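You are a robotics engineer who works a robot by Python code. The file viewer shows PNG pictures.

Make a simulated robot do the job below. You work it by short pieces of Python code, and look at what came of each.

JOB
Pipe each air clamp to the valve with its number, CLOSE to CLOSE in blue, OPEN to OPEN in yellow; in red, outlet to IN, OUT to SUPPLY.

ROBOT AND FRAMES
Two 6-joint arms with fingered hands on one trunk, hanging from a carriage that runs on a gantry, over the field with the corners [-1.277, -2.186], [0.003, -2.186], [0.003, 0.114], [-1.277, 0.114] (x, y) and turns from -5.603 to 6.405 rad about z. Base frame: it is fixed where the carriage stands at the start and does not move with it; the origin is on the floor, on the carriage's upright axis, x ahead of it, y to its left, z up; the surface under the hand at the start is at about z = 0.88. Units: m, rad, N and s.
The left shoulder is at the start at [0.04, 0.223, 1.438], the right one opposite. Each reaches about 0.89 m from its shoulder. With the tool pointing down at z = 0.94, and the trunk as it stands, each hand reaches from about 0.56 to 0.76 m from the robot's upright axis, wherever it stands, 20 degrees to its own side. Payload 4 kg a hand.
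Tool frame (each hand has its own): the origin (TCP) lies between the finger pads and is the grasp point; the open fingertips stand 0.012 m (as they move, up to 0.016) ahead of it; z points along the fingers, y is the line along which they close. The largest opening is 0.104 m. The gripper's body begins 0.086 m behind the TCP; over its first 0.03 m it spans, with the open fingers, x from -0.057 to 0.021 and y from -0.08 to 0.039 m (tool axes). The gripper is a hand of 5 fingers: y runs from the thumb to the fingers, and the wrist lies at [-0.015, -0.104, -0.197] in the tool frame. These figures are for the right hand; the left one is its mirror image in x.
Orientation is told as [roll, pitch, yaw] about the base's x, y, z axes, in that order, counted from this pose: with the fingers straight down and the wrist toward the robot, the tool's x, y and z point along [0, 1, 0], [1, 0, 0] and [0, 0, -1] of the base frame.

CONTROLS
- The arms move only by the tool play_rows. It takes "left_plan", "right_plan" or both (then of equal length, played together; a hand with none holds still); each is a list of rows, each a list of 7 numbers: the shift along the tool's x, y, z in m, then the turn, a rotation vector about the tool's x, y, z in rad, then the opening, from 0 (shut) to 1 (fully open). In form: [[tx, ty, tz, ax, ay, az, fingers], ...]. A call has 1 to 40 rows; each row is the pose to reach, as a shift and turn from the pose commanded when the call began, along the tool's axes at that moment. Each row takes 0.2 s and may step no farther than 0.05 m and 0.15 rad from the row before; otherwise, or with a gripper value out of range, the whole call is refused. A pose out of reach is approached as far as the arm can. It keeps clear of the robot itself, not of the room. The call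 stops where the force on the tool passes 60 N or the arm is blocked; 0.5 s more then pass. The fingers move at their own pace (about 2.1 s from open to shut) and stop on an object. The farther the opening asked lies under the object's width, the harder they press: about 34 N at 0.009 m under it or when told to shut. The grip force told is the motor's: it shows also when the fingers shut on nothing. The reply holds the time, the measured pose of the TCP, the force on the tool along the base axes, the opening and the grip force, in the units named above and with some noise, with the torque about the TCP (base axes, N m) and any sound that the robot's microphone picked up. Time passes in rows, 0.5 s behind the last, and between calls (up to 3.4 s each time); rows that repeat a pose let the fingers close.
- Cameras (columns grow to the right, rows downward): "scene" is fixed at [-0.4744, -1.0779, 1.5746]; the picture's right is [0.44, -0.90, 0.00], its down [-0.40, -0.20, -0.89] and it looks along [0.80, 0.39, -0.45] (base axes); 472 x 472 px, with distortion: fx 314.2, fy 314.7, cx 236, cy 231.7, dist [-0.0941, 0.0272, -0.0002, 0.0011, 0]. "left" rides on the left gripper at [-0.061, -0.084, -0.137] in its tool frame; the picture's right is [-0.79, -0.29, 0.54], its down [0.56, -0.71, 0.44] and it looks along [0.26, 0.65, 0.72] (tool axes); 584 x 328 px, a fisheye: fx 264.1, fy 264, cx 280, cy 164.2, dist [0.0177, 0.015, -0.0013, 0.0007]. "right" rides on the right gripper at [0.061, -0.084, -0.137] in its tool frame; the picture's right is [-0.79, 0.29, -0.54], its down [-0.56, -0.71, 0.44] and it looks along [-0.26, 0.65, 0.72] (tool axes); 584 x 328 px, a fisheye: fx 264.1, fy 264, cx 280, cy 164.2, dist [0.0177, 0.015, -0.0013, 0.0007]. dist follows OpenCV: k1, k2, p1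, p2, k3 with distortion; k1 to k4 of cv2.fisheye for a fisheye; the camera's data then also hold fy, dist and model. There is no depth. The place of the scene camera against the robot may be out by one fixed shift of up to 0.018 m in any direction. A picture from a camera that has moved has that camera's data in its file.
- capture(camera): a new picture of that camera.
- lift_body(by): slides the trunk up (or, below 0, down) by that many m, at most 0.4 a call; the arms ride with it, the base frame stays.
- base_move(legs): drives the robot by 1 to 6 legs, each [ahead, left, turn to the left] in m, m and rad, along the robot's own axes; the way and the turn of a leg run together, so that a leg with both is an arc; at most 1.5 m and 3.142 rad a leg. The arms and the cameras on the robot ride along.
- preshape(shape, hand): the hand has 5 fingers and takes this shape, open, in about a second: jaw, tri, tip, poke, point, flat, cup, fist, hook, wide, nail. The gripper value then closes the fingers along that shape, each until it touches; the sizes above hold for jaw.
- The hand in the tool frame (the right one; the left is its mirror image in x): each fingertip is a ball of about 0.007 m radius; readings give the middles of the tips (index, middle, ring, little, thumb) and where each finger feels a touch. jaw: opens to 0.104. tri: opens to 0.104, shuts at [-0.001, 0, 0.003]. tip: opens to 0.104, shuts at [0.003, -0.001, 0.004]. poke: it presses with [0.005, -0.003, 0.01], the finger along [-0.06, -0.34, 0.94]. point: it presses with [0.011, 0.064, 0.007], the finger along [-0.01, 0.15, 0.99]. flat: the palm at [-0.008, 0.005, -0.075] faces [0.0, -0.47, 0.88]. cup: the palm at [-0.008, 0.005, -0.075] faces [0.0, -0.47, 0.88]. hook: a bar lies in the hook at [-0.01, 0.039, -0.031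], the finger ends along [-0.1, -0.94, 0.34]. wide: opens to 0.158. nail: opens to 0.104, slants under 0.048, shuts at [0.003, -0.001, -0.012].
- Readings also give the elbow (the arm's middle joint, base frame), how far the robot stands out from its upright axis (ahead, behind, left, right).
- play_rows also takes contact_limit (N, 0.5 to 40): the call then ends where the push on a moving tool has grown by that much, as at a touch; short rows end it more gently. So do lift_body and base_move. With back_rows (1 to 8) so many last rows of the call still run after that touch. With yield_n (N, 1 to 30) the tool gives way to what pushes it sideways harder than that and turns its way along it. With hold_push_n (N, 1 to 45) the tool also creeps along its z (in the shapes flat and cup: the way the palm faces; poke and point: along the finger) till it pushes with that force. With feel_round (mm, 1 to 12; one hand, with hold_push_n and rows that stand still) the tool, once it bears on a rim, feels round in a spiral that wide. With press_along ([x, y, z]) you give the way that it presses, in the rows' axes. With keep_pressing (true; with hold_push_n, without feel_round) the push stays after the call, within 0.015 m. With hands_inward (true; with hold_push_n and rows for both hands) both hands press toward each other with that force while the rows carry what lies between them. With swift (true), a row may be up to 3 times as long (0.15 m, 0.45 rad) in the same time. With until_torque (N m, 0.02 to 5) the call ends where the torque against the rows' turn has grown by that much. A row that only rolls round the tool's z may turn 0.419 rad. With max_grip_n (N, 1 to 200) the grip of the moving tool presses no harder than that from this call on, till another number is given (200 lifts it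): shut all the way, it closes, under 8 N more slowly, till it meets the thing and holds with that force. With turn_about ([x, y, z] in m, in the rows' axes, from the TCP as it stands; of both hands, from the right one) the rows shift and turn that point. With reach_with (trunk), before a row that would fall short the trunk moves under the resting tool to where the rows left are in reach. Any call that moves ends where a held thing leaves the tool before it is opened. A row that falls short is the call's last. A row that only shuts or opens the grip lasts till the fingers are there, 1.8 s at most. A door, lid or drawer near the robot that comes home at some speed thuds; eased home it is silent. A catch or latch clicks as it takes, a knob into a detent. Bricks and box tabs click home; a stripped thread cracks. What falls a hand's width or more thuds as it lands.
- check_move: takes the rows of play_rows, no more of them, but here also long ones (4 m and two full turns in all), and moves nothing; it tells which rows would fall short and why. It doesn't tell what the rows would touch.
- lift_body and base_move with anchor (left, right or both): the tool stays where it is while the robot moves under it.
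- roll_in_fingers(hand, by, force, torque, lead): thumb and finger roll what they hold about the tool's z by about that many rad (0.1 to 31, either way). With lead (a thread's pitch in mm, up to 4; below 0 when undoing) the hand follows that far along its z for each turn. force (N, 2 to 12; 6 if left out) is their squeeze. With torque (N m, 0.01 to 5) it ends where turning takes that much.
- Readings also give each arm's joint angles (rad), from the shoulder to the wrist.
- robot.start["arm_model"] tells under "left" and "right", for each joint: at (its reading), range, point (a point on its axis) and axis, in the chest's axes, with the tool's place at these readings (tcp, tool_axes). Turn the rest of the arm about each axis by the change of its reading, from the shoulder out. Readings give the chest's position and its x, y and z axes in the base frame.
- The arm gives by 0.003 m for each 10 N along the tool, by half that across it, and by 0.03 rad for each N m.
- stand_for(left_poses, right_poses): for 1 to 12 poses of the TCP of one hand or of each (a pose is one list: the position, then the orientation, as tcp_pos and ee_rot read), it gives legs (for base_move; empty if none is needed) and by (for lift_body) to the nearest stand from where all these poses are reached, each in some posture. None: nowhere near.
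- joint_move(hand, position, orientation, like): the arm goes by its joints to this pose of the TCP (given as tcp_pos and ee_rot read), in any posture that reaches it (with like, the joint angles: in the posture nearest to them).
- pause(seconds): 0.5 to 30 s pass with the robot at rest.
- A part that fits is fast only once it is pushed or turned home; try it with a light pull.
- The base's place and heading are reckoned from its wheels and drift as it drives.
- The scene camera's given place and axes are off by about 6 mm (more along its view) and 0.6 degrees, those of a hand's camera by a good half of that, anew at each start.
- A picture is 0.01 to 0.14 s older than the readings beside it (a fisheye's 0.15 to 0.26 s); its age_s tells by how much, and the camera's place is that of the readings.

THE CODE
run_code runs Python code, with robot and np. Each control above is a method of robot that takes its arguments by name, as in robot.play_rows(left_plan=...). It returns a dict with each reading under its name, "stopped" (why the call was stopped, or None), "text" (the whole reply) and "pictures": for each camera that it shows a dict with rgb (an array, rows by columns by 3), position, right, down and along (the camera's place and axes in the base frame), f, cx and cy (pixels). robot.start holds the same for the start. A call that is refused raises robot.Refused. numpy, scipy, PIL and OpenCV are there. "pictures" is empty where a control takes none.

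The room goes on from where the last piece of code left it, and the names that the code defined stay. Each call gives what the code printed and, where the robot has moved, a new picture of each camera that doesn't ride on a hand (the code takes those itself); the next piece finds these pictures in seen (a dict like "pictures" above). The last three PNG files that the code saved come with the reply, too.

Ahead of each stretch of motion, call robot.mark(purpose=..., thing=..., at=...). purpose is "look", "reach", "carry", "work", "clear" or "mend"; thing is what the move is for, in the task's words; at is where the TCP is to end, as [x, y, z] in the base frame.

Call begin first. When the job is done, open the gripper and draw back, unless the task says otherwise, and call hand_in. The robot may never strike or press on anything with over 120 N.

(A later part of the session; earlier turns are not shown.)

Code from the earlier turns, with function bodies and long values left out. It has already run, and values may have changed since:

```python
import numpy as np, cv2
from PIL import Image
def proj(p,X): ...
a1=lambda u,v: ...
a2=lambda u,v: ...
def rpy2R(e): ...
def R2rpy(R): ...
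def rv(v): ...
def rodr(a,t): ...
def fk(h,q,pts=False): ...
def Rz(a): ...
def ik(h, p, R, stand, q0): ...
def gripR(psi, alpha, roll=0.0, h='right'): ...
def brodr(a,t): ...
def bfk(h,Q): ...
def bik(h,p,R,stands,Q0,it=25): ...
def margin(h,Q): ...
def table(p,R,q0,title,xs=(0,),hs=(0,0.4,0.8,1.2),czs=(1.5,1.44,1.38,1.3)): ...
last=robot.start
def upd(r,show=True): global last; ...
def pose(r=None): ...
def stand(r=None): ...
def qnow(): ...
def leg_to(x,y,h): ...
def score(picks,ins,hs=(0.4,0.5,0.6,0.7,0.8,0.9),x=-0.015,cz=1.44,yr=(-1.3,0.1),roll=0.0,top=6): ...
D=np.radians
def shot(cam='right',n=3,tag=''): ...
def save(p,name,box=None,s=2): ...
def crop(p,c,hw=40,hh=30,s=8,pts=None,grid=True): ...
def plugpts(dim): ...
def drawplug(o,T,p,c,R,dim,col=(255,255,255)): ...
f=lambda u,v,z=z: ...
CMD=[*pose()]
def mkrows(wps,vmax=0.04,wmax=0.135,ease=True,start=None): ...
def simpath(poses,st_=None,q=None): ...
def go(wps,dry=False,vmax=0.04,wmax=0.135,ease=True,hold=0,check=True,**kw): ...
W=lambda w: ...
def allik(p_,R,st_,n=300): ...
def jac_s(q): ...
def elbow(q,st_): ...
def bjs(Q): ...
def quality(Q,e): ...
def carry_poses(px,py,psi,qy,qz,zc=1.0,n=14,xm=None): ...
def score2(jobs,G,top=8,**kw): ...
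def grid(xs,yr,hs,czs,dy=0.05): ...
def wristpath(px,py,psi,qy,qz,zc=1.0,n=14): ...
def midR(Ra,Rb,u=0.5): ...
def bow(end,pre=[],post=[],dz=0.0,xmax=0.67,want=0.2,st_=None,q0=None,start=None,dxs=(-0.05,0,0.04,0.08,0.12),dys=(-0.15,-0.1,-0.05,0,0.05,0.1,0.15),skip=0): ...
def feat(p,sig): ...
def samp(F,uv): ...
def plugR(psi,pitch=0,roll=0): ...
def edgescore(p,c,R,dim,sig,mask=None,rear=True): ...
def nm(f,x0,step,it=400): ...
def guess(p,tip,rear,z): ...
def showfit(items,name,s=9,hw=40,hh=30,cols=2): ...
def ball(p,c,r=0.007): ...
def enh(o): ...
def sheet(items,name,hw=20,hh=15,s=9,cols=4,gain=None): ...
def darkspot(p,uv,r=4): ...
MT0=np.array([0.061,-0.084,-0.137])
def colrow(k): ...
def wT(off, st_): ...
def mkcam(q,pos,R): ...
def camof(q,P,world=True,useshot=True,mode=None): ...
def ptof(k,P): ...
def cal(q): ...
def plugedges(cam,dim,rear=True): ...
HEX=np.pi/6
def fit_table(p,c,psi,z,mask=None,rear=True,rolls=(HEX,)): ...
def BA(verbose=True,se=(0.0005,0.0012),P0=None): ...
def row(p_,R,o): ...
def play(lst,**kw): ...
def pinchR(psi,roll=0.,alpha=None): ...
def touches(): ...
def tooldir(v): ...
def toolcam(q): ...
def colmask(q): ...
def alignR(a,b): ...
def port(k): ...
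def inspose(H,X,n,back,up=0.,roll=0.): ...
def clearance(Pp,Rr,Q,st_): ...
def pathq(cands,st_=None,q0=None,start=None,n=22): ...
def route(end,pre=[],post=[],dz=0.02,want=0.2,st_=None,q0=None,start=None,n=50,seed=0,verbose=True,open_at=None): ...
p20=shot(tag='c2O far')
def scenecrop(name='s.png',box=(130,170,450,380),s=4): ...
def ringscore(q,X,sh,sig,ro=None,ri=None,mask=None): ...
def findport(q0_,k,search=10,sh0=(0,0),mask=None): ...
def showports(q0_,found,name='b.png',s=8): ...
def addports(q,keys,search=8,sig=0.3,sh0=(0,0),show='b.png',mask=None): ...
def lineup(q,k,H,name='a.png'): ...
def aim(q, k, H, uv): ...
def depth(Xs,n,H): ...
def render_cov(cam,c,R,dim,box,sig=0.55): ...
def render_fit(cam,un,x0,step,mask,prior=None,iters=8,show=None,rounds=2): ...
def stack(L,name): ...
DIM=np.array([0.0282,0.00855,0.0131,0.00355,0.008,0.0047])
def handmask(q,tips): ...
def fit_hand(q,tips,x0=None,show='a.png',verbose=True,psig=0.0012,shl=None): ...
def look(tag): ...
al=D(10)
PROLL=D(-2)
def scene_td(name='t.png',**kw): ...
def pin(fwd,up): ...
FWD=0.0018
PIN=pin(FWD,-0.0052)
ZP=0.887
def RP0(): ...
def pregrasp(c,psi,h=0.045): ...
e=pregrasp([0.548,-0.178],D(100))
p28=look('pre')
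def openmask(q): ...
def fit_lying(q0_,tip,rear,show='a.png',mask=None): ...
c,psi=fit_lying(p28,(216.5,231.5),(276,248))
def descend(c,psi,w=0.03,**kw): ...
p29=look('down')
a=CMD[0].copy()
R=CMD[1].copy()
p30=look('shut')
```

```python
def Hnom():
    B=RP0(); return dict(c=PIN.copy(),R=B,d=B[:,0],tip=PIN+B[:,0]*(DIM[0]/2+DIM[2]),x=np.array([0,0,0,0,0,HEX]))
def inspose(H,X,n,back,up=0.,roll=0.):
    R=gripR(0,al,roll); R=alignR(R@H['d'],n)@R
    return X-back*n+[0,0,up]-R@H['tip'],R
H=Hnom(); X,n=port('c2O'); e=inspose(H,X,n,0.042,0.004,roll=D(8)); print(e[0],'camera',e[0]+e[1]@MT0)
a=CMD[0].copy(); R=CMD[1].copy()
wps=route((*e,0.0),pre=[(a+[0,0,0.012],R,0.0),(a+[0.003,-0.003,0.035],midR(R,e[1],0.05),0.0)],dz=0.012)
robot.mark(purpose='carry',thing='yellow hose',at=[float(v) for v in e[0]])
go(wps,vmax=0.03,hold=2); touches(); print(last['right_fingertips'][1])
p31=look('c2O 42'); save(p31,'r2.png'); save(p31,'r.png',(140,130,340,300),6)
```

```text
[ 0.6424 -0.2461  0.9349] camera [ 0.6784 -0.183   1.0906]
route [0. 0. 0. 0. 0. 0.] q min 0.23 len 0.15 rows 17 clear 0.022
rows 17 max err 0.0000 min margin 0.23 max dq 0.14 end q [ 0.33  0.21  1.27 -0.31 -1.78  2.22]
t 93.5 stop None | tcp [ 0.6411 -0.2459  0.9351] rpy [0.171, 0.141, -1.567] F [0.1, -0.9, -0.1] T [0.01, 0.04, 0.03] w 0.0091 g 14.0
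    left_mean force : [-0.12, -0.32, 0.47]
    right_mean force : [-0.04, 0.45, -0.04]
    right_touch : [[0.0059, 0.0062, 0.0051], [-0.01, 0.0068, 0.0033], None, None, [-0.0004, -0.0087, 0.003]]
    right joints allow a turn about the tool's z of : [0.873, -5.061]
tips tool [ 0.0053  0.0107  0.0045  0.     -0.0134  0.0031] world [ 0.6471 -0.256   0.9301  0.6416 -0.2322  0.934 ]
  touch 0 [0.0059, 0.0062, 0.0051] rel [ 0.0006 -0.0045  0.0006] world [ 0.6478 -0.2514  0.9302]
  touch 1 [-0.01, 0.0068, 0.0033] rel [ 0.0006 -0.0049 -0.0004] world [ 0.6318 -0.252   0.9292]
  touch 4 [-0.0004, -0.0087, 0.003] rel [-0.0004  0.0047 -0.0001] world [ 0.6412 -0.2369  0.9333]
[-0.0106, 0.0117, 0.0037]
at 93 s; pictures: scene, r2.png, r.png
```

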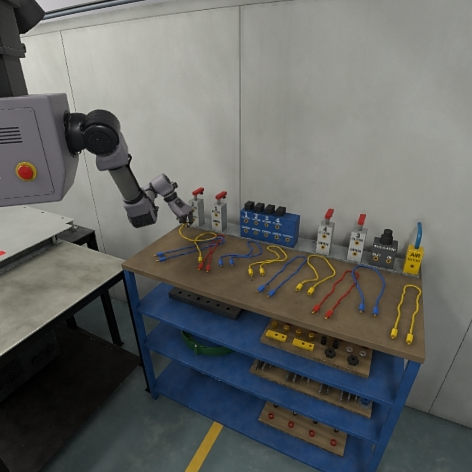

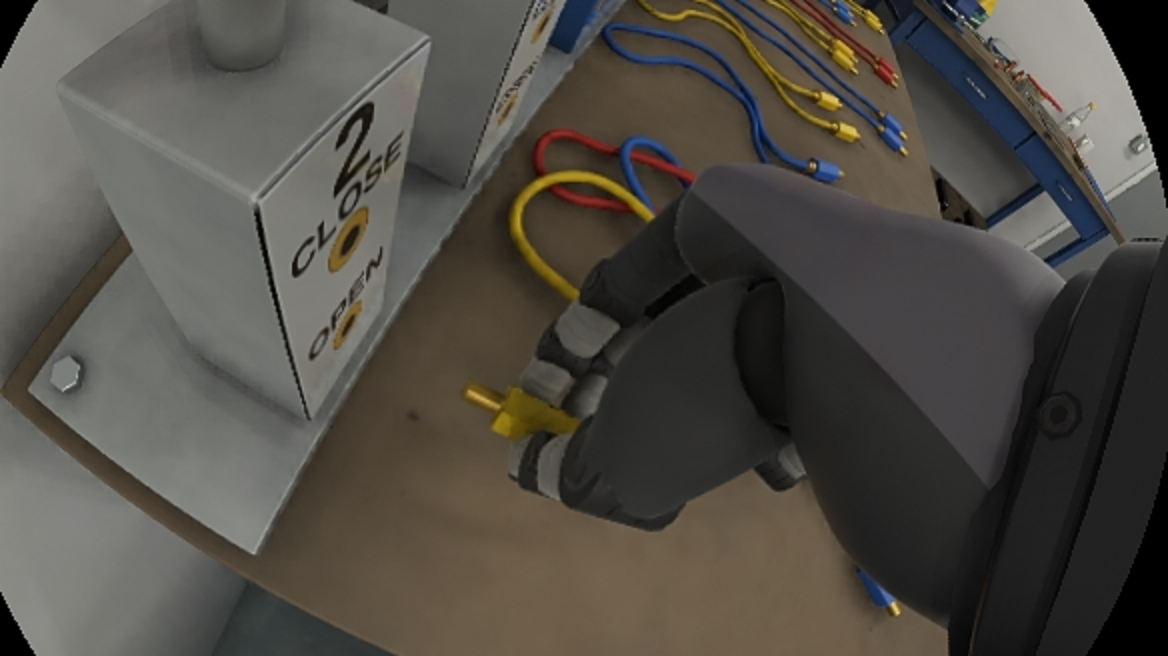

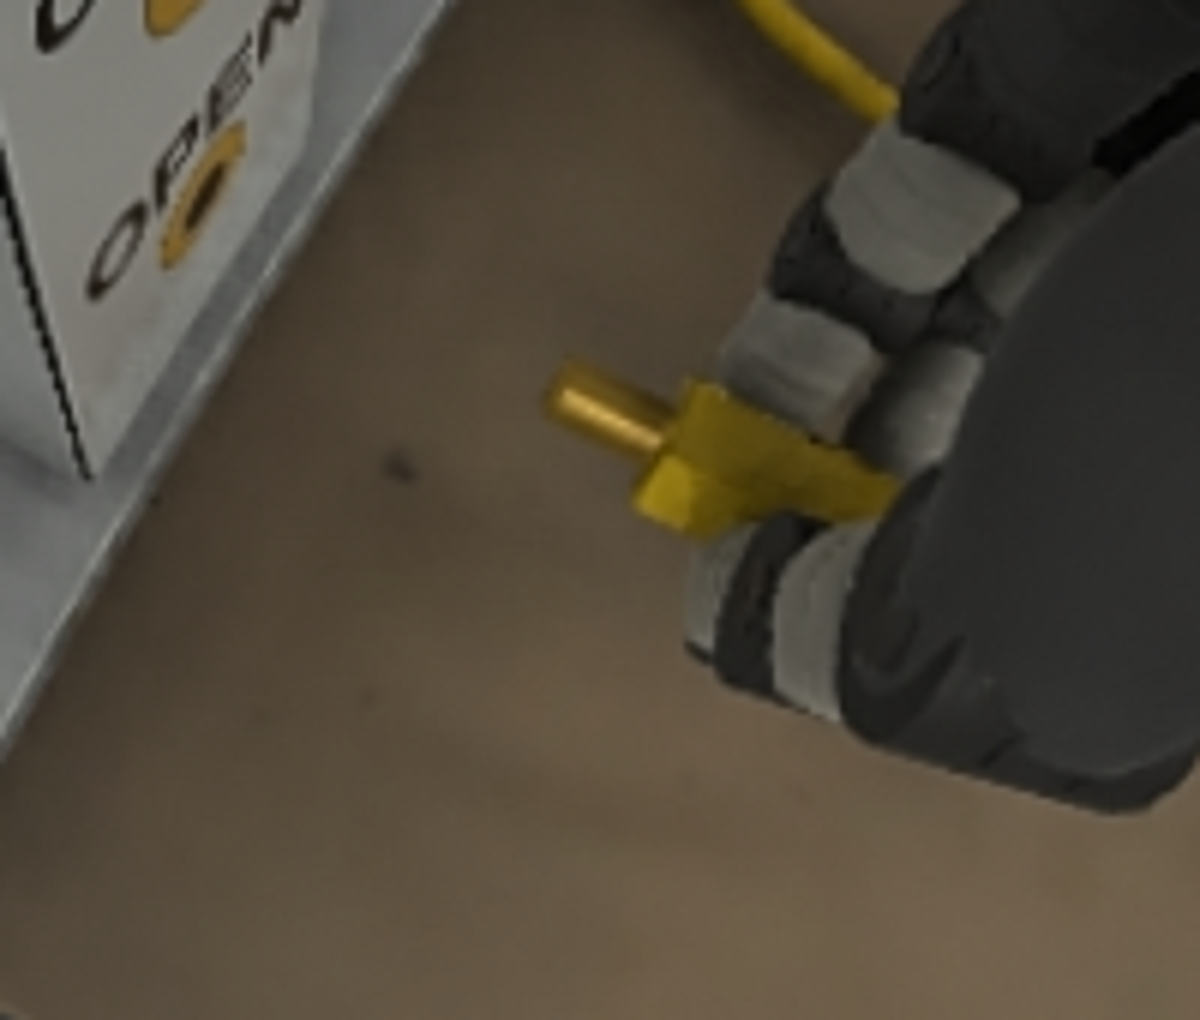

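```python
def trimask(q,tips):
    m=np.ones((328,584),np.float32); tc=toolcam(q); u=proj(tc,tips[4]); sh=u-proj(tc,np.array([0,-0.0134,0.0031]))
    P=np.array([(252,222),(258,217.5),(268,213),(276,213),(284,214),(288,208),(296,204),(330,150),(400,150),(400,300),(252,300)])+sh*[[1,1]]
    cv2.fillPoly(m,[np.round(P).astype(np.int32)],0); return m
def fit_hand(q,tips,x0=None,show='a.png',verbose=True,shl=None,psig=D(2.5),usig=0.001):
    tc=toolcam(q); m=trimask(q,tips); B=RP0(); 
    fm=(tips[0]+tips[1])/2; lat0=(B.T@((fm+tips[4])/2-PIN))[1]; u=B.T@(tips[0]-tips[1]); yaw0=np.arctan2(u[1],u[0])
    def un(x):
        R=B@plugR(x[3],x[4],0); return PIN+B@x[:3],R@rodr([1,0,0],x[5]),DIM
    pri=lambda x:np.array([(x[1]-lat0)/0.001,(x[2]-UP0)/usig,x[3]/D(4),x[4]/psig])
    def f(x,sig):
        c,R,_=un(x); return -edgescore(tc,c,R,DIM,sig,m,rear=False)+0.05*(pri(x)**2).sum()
    starts=[np.array([fw,lat0,UP0,y0,0,r0]) for fw in (-0.004,-0.002,0,0.002,0.004) for y0 in (-0.1,0,0.1) for r0 in (HEX,HEX+0.35,HEX-0.35)] if x0 is None else [np.array(x0,float)]
    starts=sorted(starts,key=lambda x:f(x,2.0))[:4]; best=None
    for x in starts:
        for sig in (2.0,1.0,0.5): x,s=nm(lambda x:f(x,sig),x,np.array([0.001,0.0007,0.0007,0.03,0.03,0.1])*sig,250)
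        if best is None or s>best[1]: best=(x,s)
    sh=[] if shl is None else shl
    x,sd,rms=render_fit(tc,un,best[0],[0.0002,0.0003,0.0003,0.01,0.015,0.02],m,prior=lambda x:2*pri(x),show=sh,rounds=3)
    c,R,_=un(x); tip=c+R[:,0]*(DIM[0]/2+DIM[2])
    if verbose: print('in hand fwd,lat,up',np.round(x[:3]*1000,1),'yaw,pitch,roll',np.round(np.degrees(x[3:]),1),'rms %.1f'%rms,'| fingers lat %.1f yaw %.1f'%(lat0*1000,np.degrees(yaw0)),'| tip off',np.round(B.T@(tip-Hnom()['tip'])*1000,1),np.round(proj(tc,tip),1))
    if show: stack(sh,show)
    return dict(x=x,c=c,R=R,tip=tip,d=R[:,0])
UP0=0.0007
shl=[]
for q in (p30,p31):
    Hf=fit_hand(q,q['tips'],shl=shl,psig=1,usig=0.01); H=fit_hand(q,q['tips'],shl=shl)
F=addports(p31,('c2C','c2O'),search=5); PAR=BA(verbose=p20['id'])
Xs,n=aim(p31,'c2O',H,F['c2O'][0]); print(port('c2O')[0],Xs); depth(Xs,n,H); print(pose()[1]@H['d'])
```

```text
in hand fwd,lat,up [ 0.4 -0.4 -1.2] yaw,pitch,roll [-1.  -0.3 44.2] rms 5.2 | fingers lat -0.1 yaw 3.5 | tip off [ 0.4 -0.9 -1.4] [231.8 192.1]
in hand fwd,lat,up [0.6 0.6 0.3] yaw,pitch,roll [-1.1 -0.3 43.9] rms 5.2 | fingers lat -0.1 yaw 3.5 | tip off [0.6 0.  0.2] [231.6 191.9]
in hand fwd,lat,up [0.3 0.8 0.9] yaw,pitch,roll [ 1.8  0.8 49.6] rms 4.4 | fingers lat 1.1 yaw 3.9 | tip off [0.3 1.6 1.2] [231.6 193.3]
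in hand fwd,lat,up [0.4 0.8 1. ] yaw,pitch,roll [ 1.7  0.9 49.5] rms 4.3 | fingers lat 1.1 yaw 3.9 | tip off [0.3 1.7 1.4] [231.5 193.2]
   c2C [174.3 119.6] shift [-0.8 -0.3] score 10.3
   c2O [173.5 162.2] shift [-0.6 -0.3] score 9.1
21 right c2O far rms 0.08 e [ 0.   1.1 -0.4  0.8  0.1  0.3] []
22 right c2O near rms 0.15 e [-0.2 -0.5  0.3 -0.4  0.4 -0.1] []
25 right back rms 0.04 e [ 0.4 -0.2  0.3 -0.2 -0.4  0.1] []
32 right c2O 42 rms 0.04 e [-0.2 -0.  -0.   0.   0.1 -0.1] []
cost 24.156250964224885
m [-0.0039 -0.0009  0.0031  0.0069 -0.0033  0.0002] +- [0.001  0.001  0.0013 0.0019 0.0019 0.0038]
x [ 0.7169 -0.0066] +- [0.0023 0.0052]
z [0.9253 0.9754] +- [0.0013 0.0013]
zt [0.8801] +- [0.0006]
y [-0.2431 -0.3739 -0.5299 -0.58   -0.6302 -0.6804 -0.7306 -0.8866 -1.0179 -1.0998 -1.1485 -1.2353] +- [0.0019 0.0016 0.0016 0.0017 0.0019 0.0021 0.0024 0.0029 0.0034 0.004  0.0042 0.0048]
s1 [0.0003 0.0003 0.0022] +- [0.0017 0.0019 0.0026]
[ 0.7135 -0.245   0.9253] [ 0.7137 -0.245   0.9253]
   tip - port (mm) [-43.3   1.4   6.2]
[0.9994 0.0312 0.0172]
at 93 s; pictures: a.png, b.png
```

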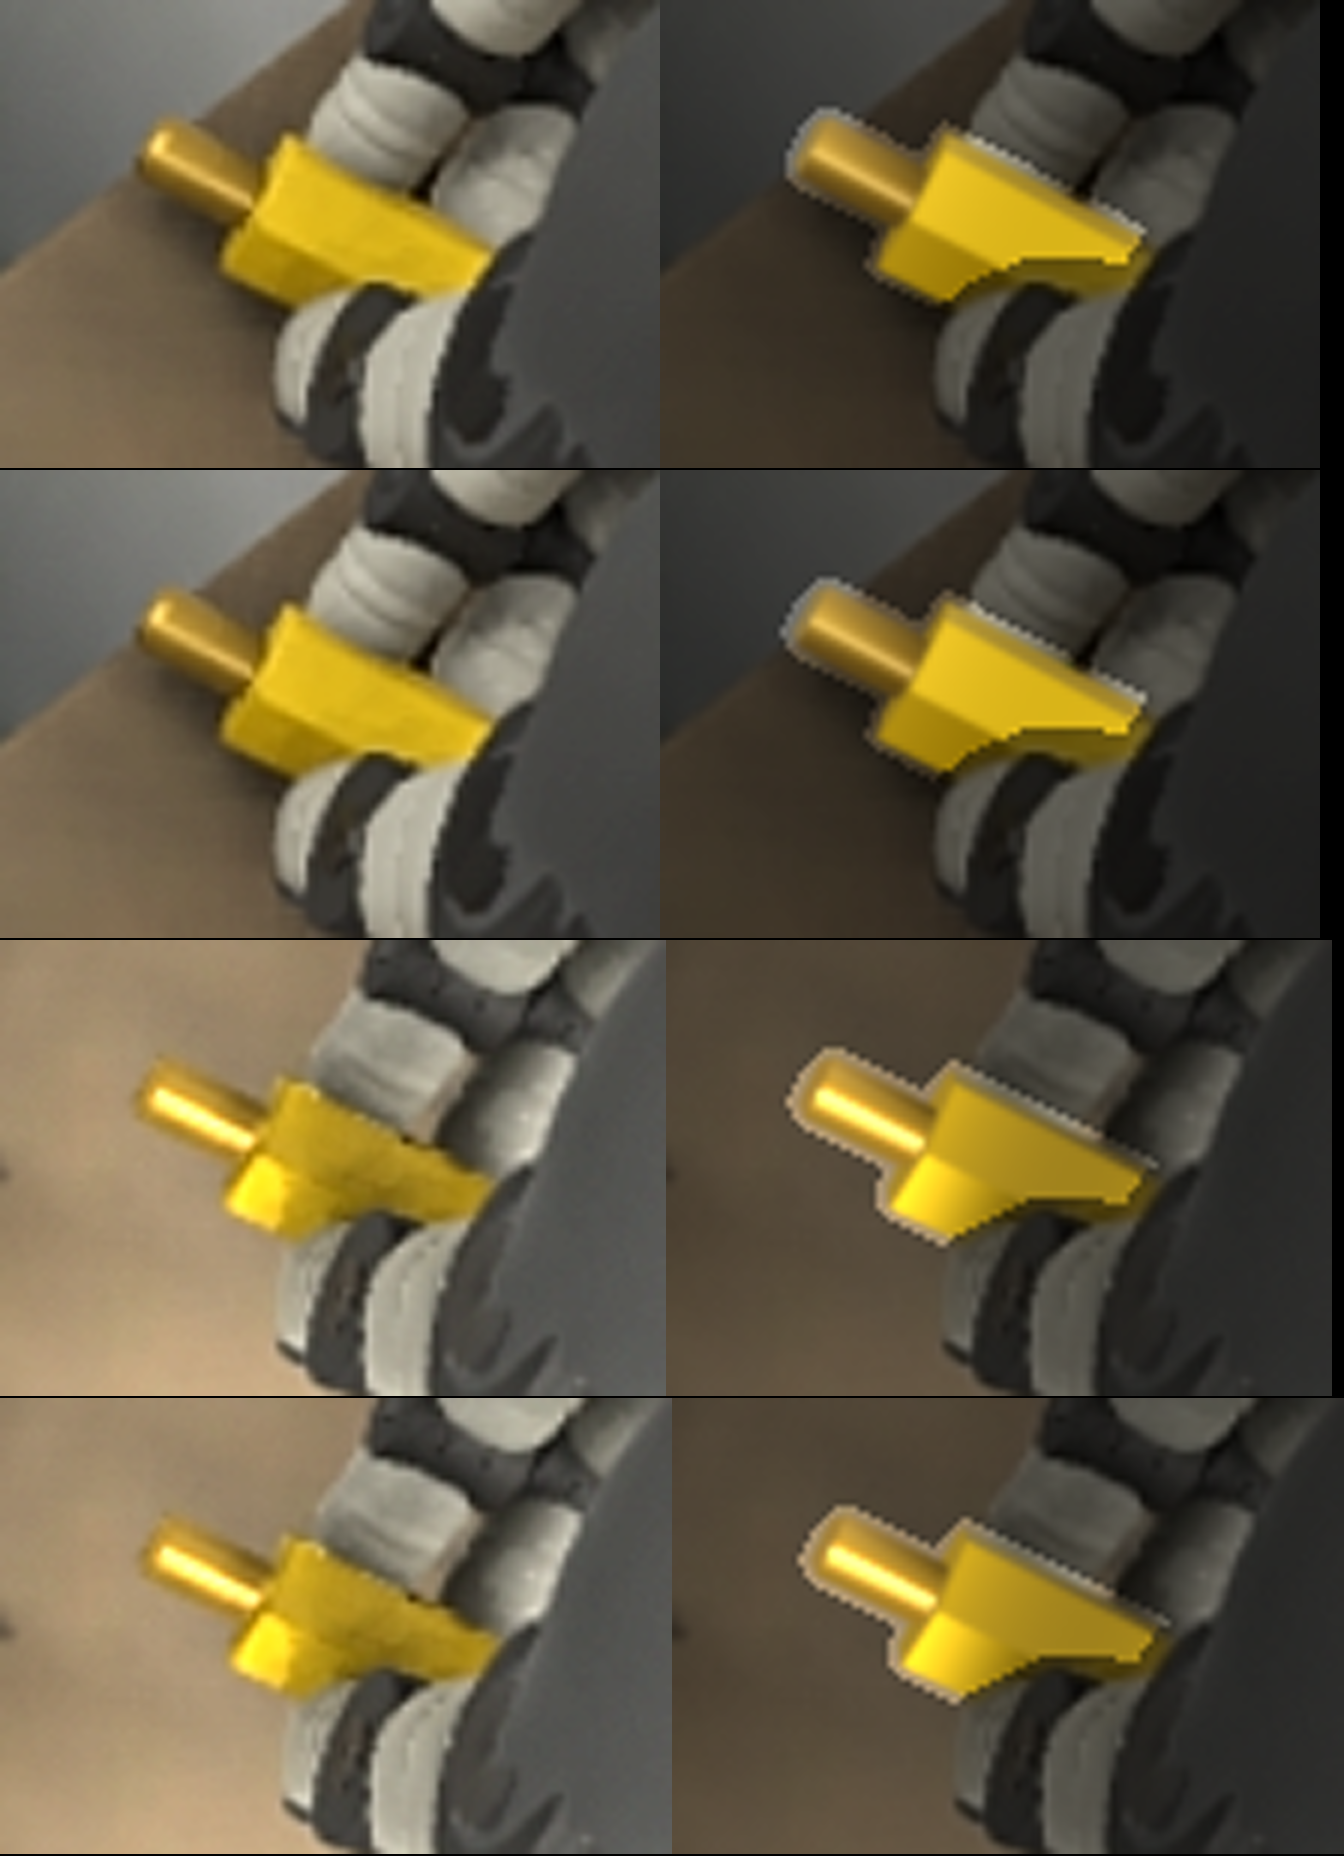

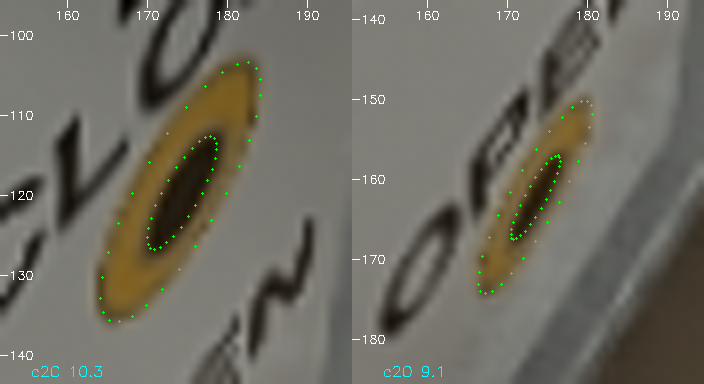

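```python
def relto(p_,R):
    # commanded pose that should make the measured pose equal (p_,R)
    a,Rm=pose(); return CMD[0]+(p_-a), R@Rm.T@CMD[1]
e=inspose(H,Xs,n,0.007,roll=D(8)); e=relto(*e)
robot.mark(purpose='carry',thing='yellow hose',at=[float(v) for v in e[0]])
go([(*e,0.0)],vmax=0.014,check=False,max_grip_n=25); depth(Xs,n,H); print(pose()[1]@H['d'])
p32=look('c2O 7'); H2=fit_hand(p32,p32['tips'],x0=H['x'],show=None)
a,R=pose(); err=Xs-(a+R@H['tip']); lat=err-(err@n)*n; base=CMD[0]+lat; R=CMD[1].copy(); gap=err@n
robot.mark(purpose='work',thing='yellow hose',at=[float(v) for v in base+n*(gap+0.013)])
play([(base+n*s,R,0.0) for s in np.r_[0.002,np.arange(0.005,gap+0.018,0.003)]],contact_limit=5)
depth(Xs,n,H); touches()
p33=look('push'); save(p33,'r.png',(150,120,350,280),6)
```

```text
t 94.9 stop None | tcp [ 0.6775 -0.2464  0.9282] rpy [0.155, 0.132, -1.595] F [0.6, -0.7, 0.3] T [0.04, -0.03, 0.06] w 0.0091 g 17.4
    right_touch : [[0.0061, 0.007, 0.0056], [-0.0106, 0.0073, 0.0036], None, None, [-0.0006, -0.0081, 0.0027]]
    right joints allow a turn about the tool's z of : [0.873, -4.363]
   tip - port (mm) [-6.9  0.1 -1.2]
[1.     0.0055 0.0011]
in hand fwd,lat,up [0.3 1.2 0.6] yaw,pitch,roll [ 0.4  0.8 51.6] rms 3.8 | fingers lat 1.0 yaw 6.2 | tip off [0.3 1.4 0.9] [231.6 192.8]
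t 96.6 stop stopped in row 6 (right hand): the force on the tool changed by as much as was asked; the commanded pose now lies on the row's line, as far along as the tool got | tcp [ 0.6863 -0.2463  0.9303] rpy [0.157, 0.132, -1.595] F [0.2, 0.4, 0.5] T [-0.05, 0.0, 0.02] w 0.0088 g 22.4
    right_touch : [[0.0069, 0.0069, 0.0055], [-0.0108, 0.0068, 0.0043], None, None, [-0.0002, -0.0084, 0.0016]]
    right joints allow a turn about the tool's z of : [0.873, -4.014]
    stopped in row 6 (right hand) : the force on the tool changed by as much as was asked; the commanded pose now lies on the row's line, as far along as the tool got
   tip - port (mm) [1.9 0.2 1. ]
tips tool [ 0.0053  0.0107  0.0045 -0.0006 -0.0133  0.0031] world [ 0.692  -0.2566  0.9253  0.6865 -0.2327  0.9289]
  touch 0 [0.0069, 0.0069, 0.0055] rel [ 0.0016 -0.0038  0.001 ] world [ 0.6938 -0.2528  0.9251]
  touch 1 [-0.0108, 0.0068, 0.0043] rel [-0.0011 -0.0055  0.0014] world [ 0.6762 -0.252   0.9235]
  touch 4 [-0.0002, -0.0084, 0.0016] rel [ 0.0004  0.0049 -0.0015] world [ 0.6866 -0.2378  0.9298]
at 97 s; pictures: scene, r.png
```

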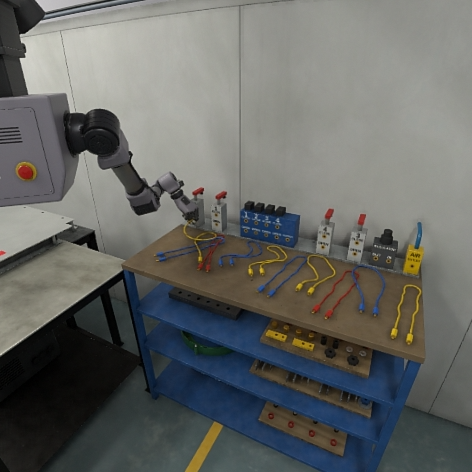

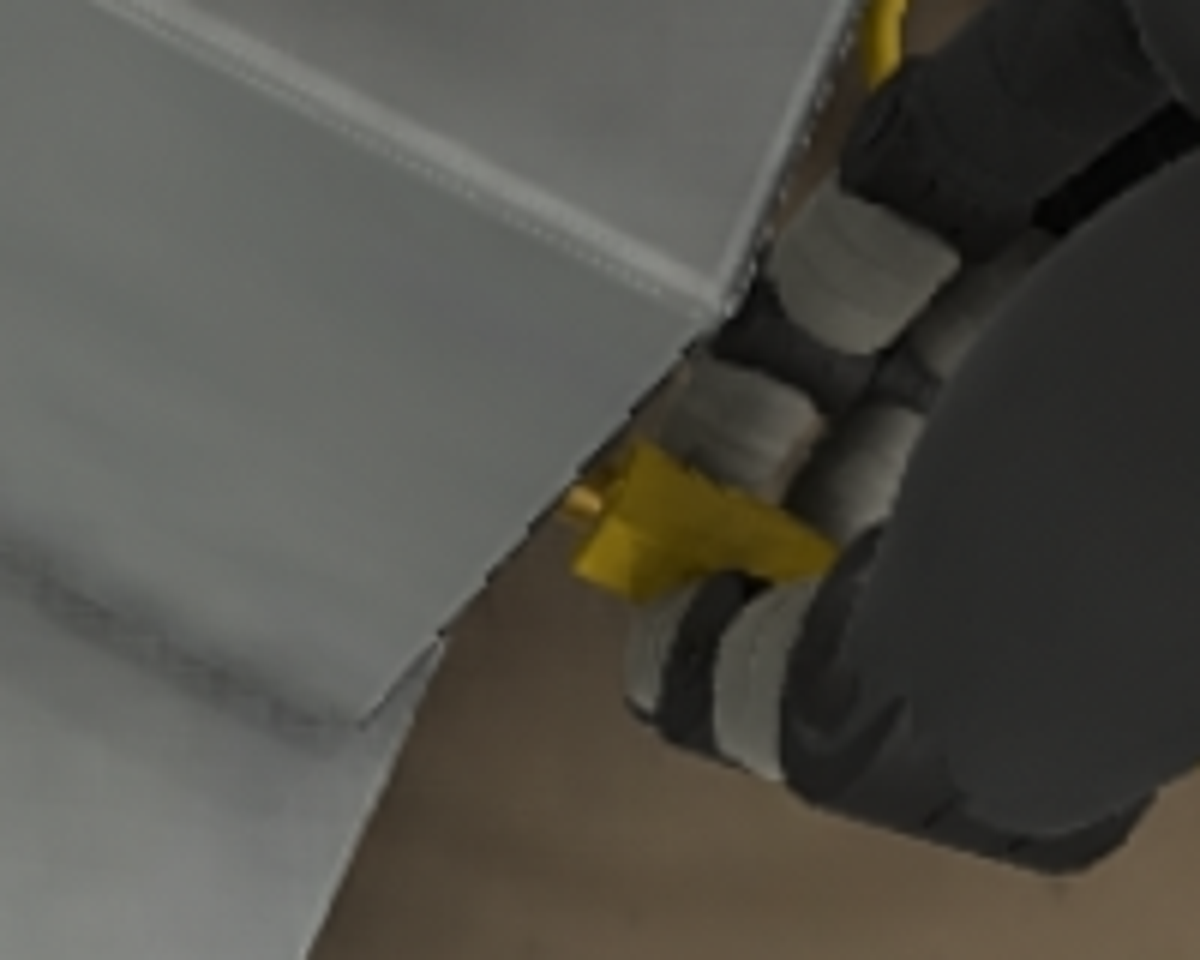

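```python
base=CMD[0].copy(); R=CMD[1].copy()
r=play([(base+n*s,R,0.0) for s in np.arange(0.002,0.0161,0.002)],contact_limit=15,max_grip_n=35)
depth(Xs,n,H); touches()
p34=look('push'); save(p34,'r.png',(150,120,350,280),6)
```

```text
t 98.7 stop stopped in row 8 (right hand): the force on the tool changed by as much as was asked; the commanded pose now lies on the row's line, as far along as the tool got | tcp [ 0.6935 -0.2469  0.9281] rpy [0.152, 0.131, -1.596] F [-6.8, -0.4, 0.9] T [-0.01, -0.07, 0.0] w 0.0069 g 34.1
    right_touch : [[0.0065, 0.0067, 0.0045], [-0.0094, 0.0085, 0.004], None, None, [-0.0017, -0.008, 0.0016]]
    right joints allow a turn about the tool's z of : [0.698, -3.84]
    stopped in row 8 (right hand) : the force on the tool changed by as much as was asked; the commanded pose now lies on the row's line, as far along as the tool got
   tip - port (mm) [ 9.1 -0.5 -1.4]
tips tool [ 0.0053  0.0107  0.0045 -0.0012 -0.0118  0.0034] world [ 0.6992 -0.2572  0.9231  0.6931 -0.2347  0.9261]
  touch 0 [0.0065, 0.0067, 0.0045] rel [ 0.0012 -0.004   0.    ] world [ 0.7004 -0.2533  0.9238]
  touch 1 [-0.0094, 0.0085, 0.004] rel [ 0.0003 -0.0038  0.0011] world [ 0.6846 -0.2544  0.9217]
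  touch 4 [-0.0017, -0.008, 0.0016] rel [-0.0005  0.0038 -0.0018] world [ 0.6923 -0.2387  0.9273]
at 99 s; pictures: scene, r.png
```

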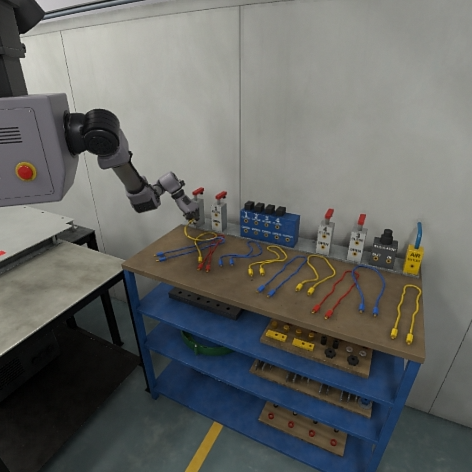

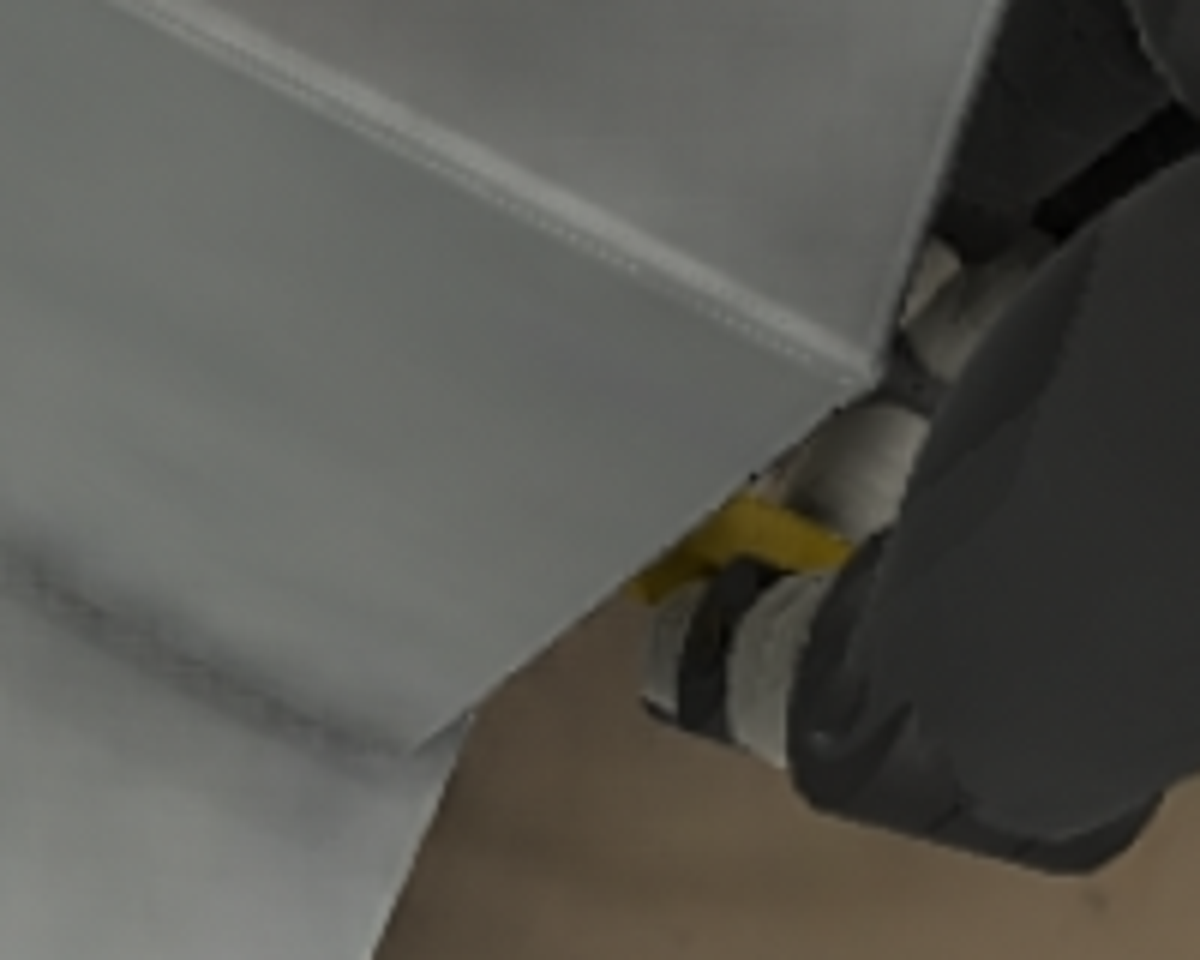

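```python
base=CMD[0].copy(); R=CMD[1].copy()
r=play([(base+n*s,R,0.0) for s in np.r_[np.arange(0.002,0.0121,0.002),0.012,0.012]],contact_limit=22)
depth(Xs,n,H); touches(); print([k for k in r if 'sound' in k or 'micro' in k]); print(r['text'][-300:])
```

```text
t 100.5 stop None | tcp [ 0.6985 -0.2478  0.9294] rpy [0.14, 0.129, -1.603] F [-19.2, -1.7, 6.3] T [-0.05, 0.1, -0.12] w 0.0065 g 34.0
    left_mean force : [-0.63, 0.04, -0.12]
    right_mean force : [-20.48, -0.83, 7.24]
    right_touch : [[0.0061, 0.0063, 0.0047], [-0.0098, 0.0091, 0.0039], None, None, [-0.005, -0.0067, 0.0019]]
    right joints allow a turn about the tool's z of : [0.524, -3.665]
   tip - port (mm) [14.  -1.5 -0.4]
tips tool [ 0.0053  0.0107  0.0045 -0.0051 -0.0108  0.0015] world [ 0.704  -0.2581  0.9243  0.694  -0.2367  0.9286]
  touch 0 [0.0061, 0.0063, 0.0047] rel [ 0.0008 -0.0044  0.0002] world [ 0.705  -0.2538  0.9248]
  touch 1 [-0.0098, 0.0091, 0.0039] rel [ 0.0002 -0.0041  0.0003] world [ 0.6891 -0.2559  0.923 ]
  touch 4 [-0.005, -0.0067, 0.0019] rel [0.0001 0.0041 0.0004] world [ 0.694  -0.2407  0.9277]
[]
ut the tool's z of: [0.524, -3.665]
trunk travel left (down, up): [-0.611, 0.189]
robot x, y, heading: [-0.0157, -0.1967, 0.706]
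stands out: [0.667, 0.094, 0.489, 0.543]
chest position: [-0.018, -0.1985, 1.4376]
chest axes: [[0.7623, 0.6473, -0.002], [-0.6473, 0.7623, 0.0014], [0.0024, 0.0002, 1.0]]
at 101 s; pictures: scene
```

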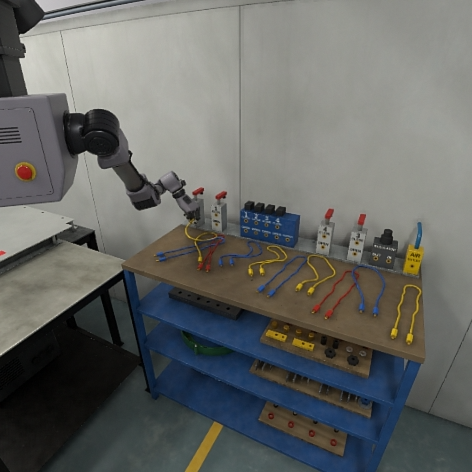

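```python
base=CMD[0].copy(); R=CMD[1].copy(); print(base,pose()[0])
p35=look('pushed'); save(p35,'r.png',(150,120,350,280),6)
play([(base-n*s,R,0.0) for s in (0.003,0.006,0.008,0.008,0.008)]); depth(Xs,n,H); touches()
base=CMD[0].copy()
play([(base-n*s,R,0.0) for s in (0.002,0.004,0.005,0.005,0.005)],contact_limit=7); depth(Xs,n,H); touches()
p36=look('pulled'); save(p36,'r2.png',(150,120,350,280),6)
```

```text
[ 0.7055 -0.2468  0.9281] [ 0.6985 -0.2478  0.9294]
t 101.6 stop None | tcp [ 0.6974 -0.2492  0.9289] rpy [0.149, 0.132, -1.599] F [-6.3, -1.1, -0.2] T [0.02, 0.02, -0.08] w 0.0064 g 33.9
    left_mean force : [0.73, -0.22, -0.28]
    right_mean force : [-6.89, -1.69, 1.13]
    right_touch : [[0.0066, 0.0071, 0.0051], [-0.0099, 0.0094, 0.0031], None, None, [-0.0034, -0.0079, 0.0019]]
    right joints allow a turn about the tool's z of : [0.698, -3.84]
   tip - port (mm) [13.  -2.8 -0.7]
tips tool [ 0.0053  0.0107  0.0045 -0.0041 -0.0097  0.0014] world [ 0.703  -0.2595  0.9239  0.6938 -0.2392  0.9282]
  touch 0 [0.0066, 0.0071, 0.0051] rel [ 0.0013 -0.0036  0.0006] world [ 0.7045 -0.2559  0.9239]
  touch 1 [-0.0099, 0.0094, 0.0031] rel [ 0.0001 -0.0038 -0.0005] world [ 0.6878 -0.2577  0.9232]
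  touch 4 [-0.0034, -0.0079, 0.0019] rel [0.0007 0.0018 0.0005] world [ 0.6946 -0.241   0.9276]
t 102.8 stop None | tcp [ 0.6972 -0.2478  0.9298] rpy [0.158, 0.133, -1.599] F [3.0, -1.9, -1.9] T [0.04, 0.0, -0.05] w 0.0064 g 33.8
    left_mean force : [0.07, -0.04, 0.1]
    right_mean force : [3.44, -0.59, -0.91]
    right_touch : [[0.0059, 0.0069, 0.0046], [-0.0105, 0.0094, 0.0038], None, None, [-0.0033, -0.0075, 0.0029]]
    right joints allow a turn about the tool's z of : [0.698, -3.84]
   tip - port (mm) [12.8 -1.5  0.5]
tips tool [ 0.0053  0.0107  0.0045 -0.0041 -0.0097  0.0014] world [ 0.7029 -0.2581  0.9248  0.6937 -0.2378  0.9291]
  touch 0 [0.0059, 0.0069, 0.0046] rel [ 0.0006 -0.0038  0.0001] world [ 0.7036 -0.2543  0.9253]
  touch 1 [-0.0105, 0.0094, 0.0038] rel [-0.0005 -0.0038  0.0002] world [ 0.6872 -0.2561  0.9232]
  touch 4 [-0.0033, -0.0075, 0.0029] rel [0.0008 0.0022 0.0015] world [ 0.6946 -0.2398  0.9274]
at 103 s; pictures: scene, r.png, r2.png
```

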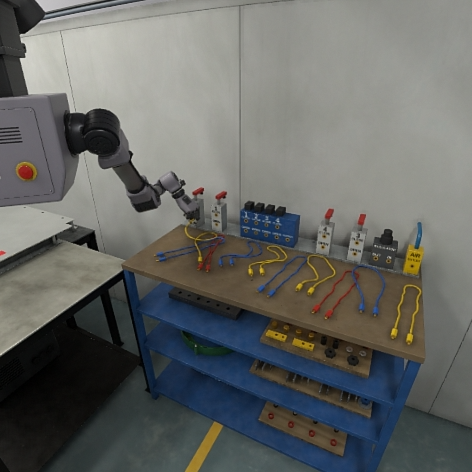

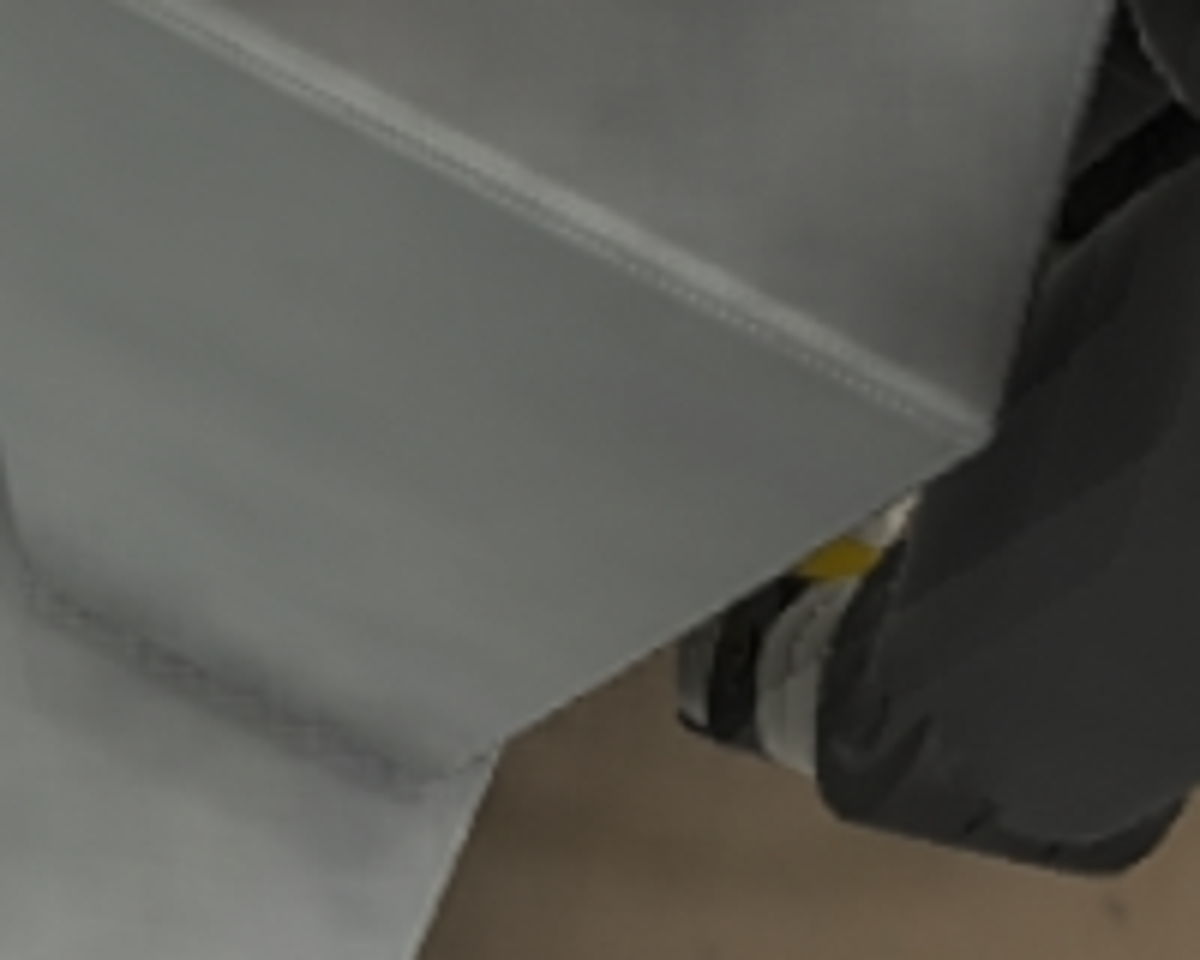

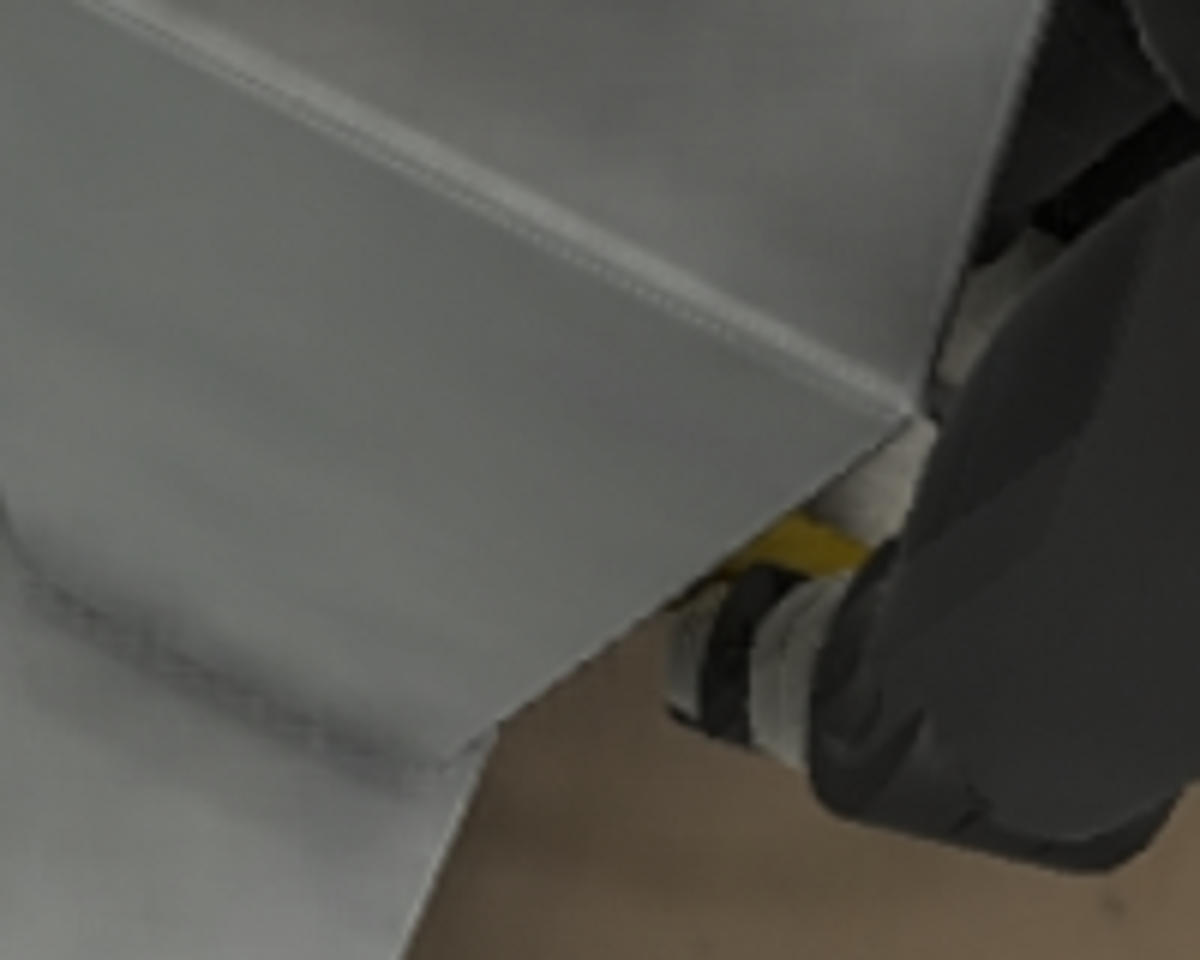

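```python
base=CMD[0].copy()
play([(base-n*s,R,0.0) for s in (0.0015,0.0025,0.0025,0.0025)]); depth(Xs,n,H); touches()
```

```text
t 103.7 stop None | tcp [ 0.6964 -0.2474  0.9302] rpy [0.16, 0.133, -1.597] F [7.4, -1.3, -2.9] T [-0.03, 0.02, -0.08] w 0.0065 g 33.8
    left_mean force : [0.02, -0.01, -0.24]
    right_mean force : [7.68, -1.06, -2.73]
    right_touch : [[0.0064, 0.0069, 0.0058], [-0.0099, 0.0097, 0.0039], None, None, [-0.0027, -0.0066, 0.0016]]
    right joints allow a turn about the tool's z of : [0.698, -4.014]
   tip - port (mm) [12. -1.  1.]
tips tool [ 0.0053  0.0107  0.0045 -0.0041 -0.0097  0.0014] world [ 0.7021 -0.2577  0.9252  0.6928 -0.2374  0.9295]
  touch 0 [0.0064, 0.0069, 0.0058] rel [ 0.0011 -0.0038  0.0013] world [ 0.7035 -0.2538  0.9246]
  touch 1 [-0.0099, 0.0097, 0.0039] rel [ 0.0001 -0.0035  0.0003] world [ 0.687  -0.2561  0.9235]
  touch 4 [-0.0027, -0.0066, 0.0016] rel [0.0014 0.0031 0.0002] world [ 0.6942 -0.2405  0.9291]
at 104 s; pictures: scene
```

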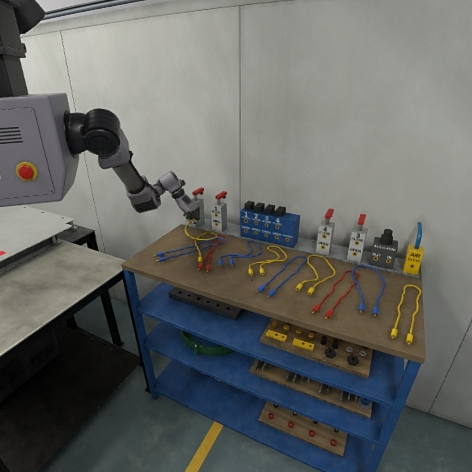

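```python
base=CMD[0]+n*0.0035; R=CMD[1].copy(); out=base+[-0.04,0,0.045]
robot.mark(purpose='clear',thing='yellow hose',at=[float(v) for v in out])
play([(base,R,0.0),(base,R,W(0.03)),(base+[-0.002,0,0.008],R,W(0.032)),(base+[-0.010,0,0.025],R,W(0.034)),(base+[-0.028,0,0.040],R,W(0.034)),(out+[0.002,0,-0.001],R,W(0.034)),(out,R,W(0.034)),(out,R,W(0.034))])
p37=look('seated'); save(p37,'r2.png'); Sq=scene_td(x0=0.27,x1=0.8,y0=-0.1,y1=-0.8,res=0.0007)
X,n=port('c2O'); q=cal(p37); sh=[]
m=openmask(p37); un=lambda x:(X+[-0.0141-x[0],x[1],x[2]],plugR(x[3],x[4],x[5]),np.r_[DIM[:2],max(0.0012,x[0]),DIM[3:]])
o,T=crop(q,proj(q,X-[0.015,0,0]),50,36,10)
P,_,_=plugedges(q['position']-(X-[0.0141,0,0]),DIM); 
Pw=plugpts(DIM)['body']@plugR(0,0,D(50)).T+X-[0.0141,0,0]
for u in T(proj(q,Pw)): cv2.circle(o,(int(round(u[0])),int(round(u[1]))),3,(255,255,255),-1)
Image.fromarray(o).save('a.png')
```

```text
t 106.5 stop None | tcp [ 0.6552 -0.246   0.9734] rpy [0.156, 0.133, -1.597] F [0.1, -0.3, 0.5] T [-0.02, -0.04, 0.02] w 0.0337 g 0.0
    right joints allow a turn about the tool's z of : [0.349, -4.538]
at 107 s; pictures: scene, r2.png, t.png, a.png
```

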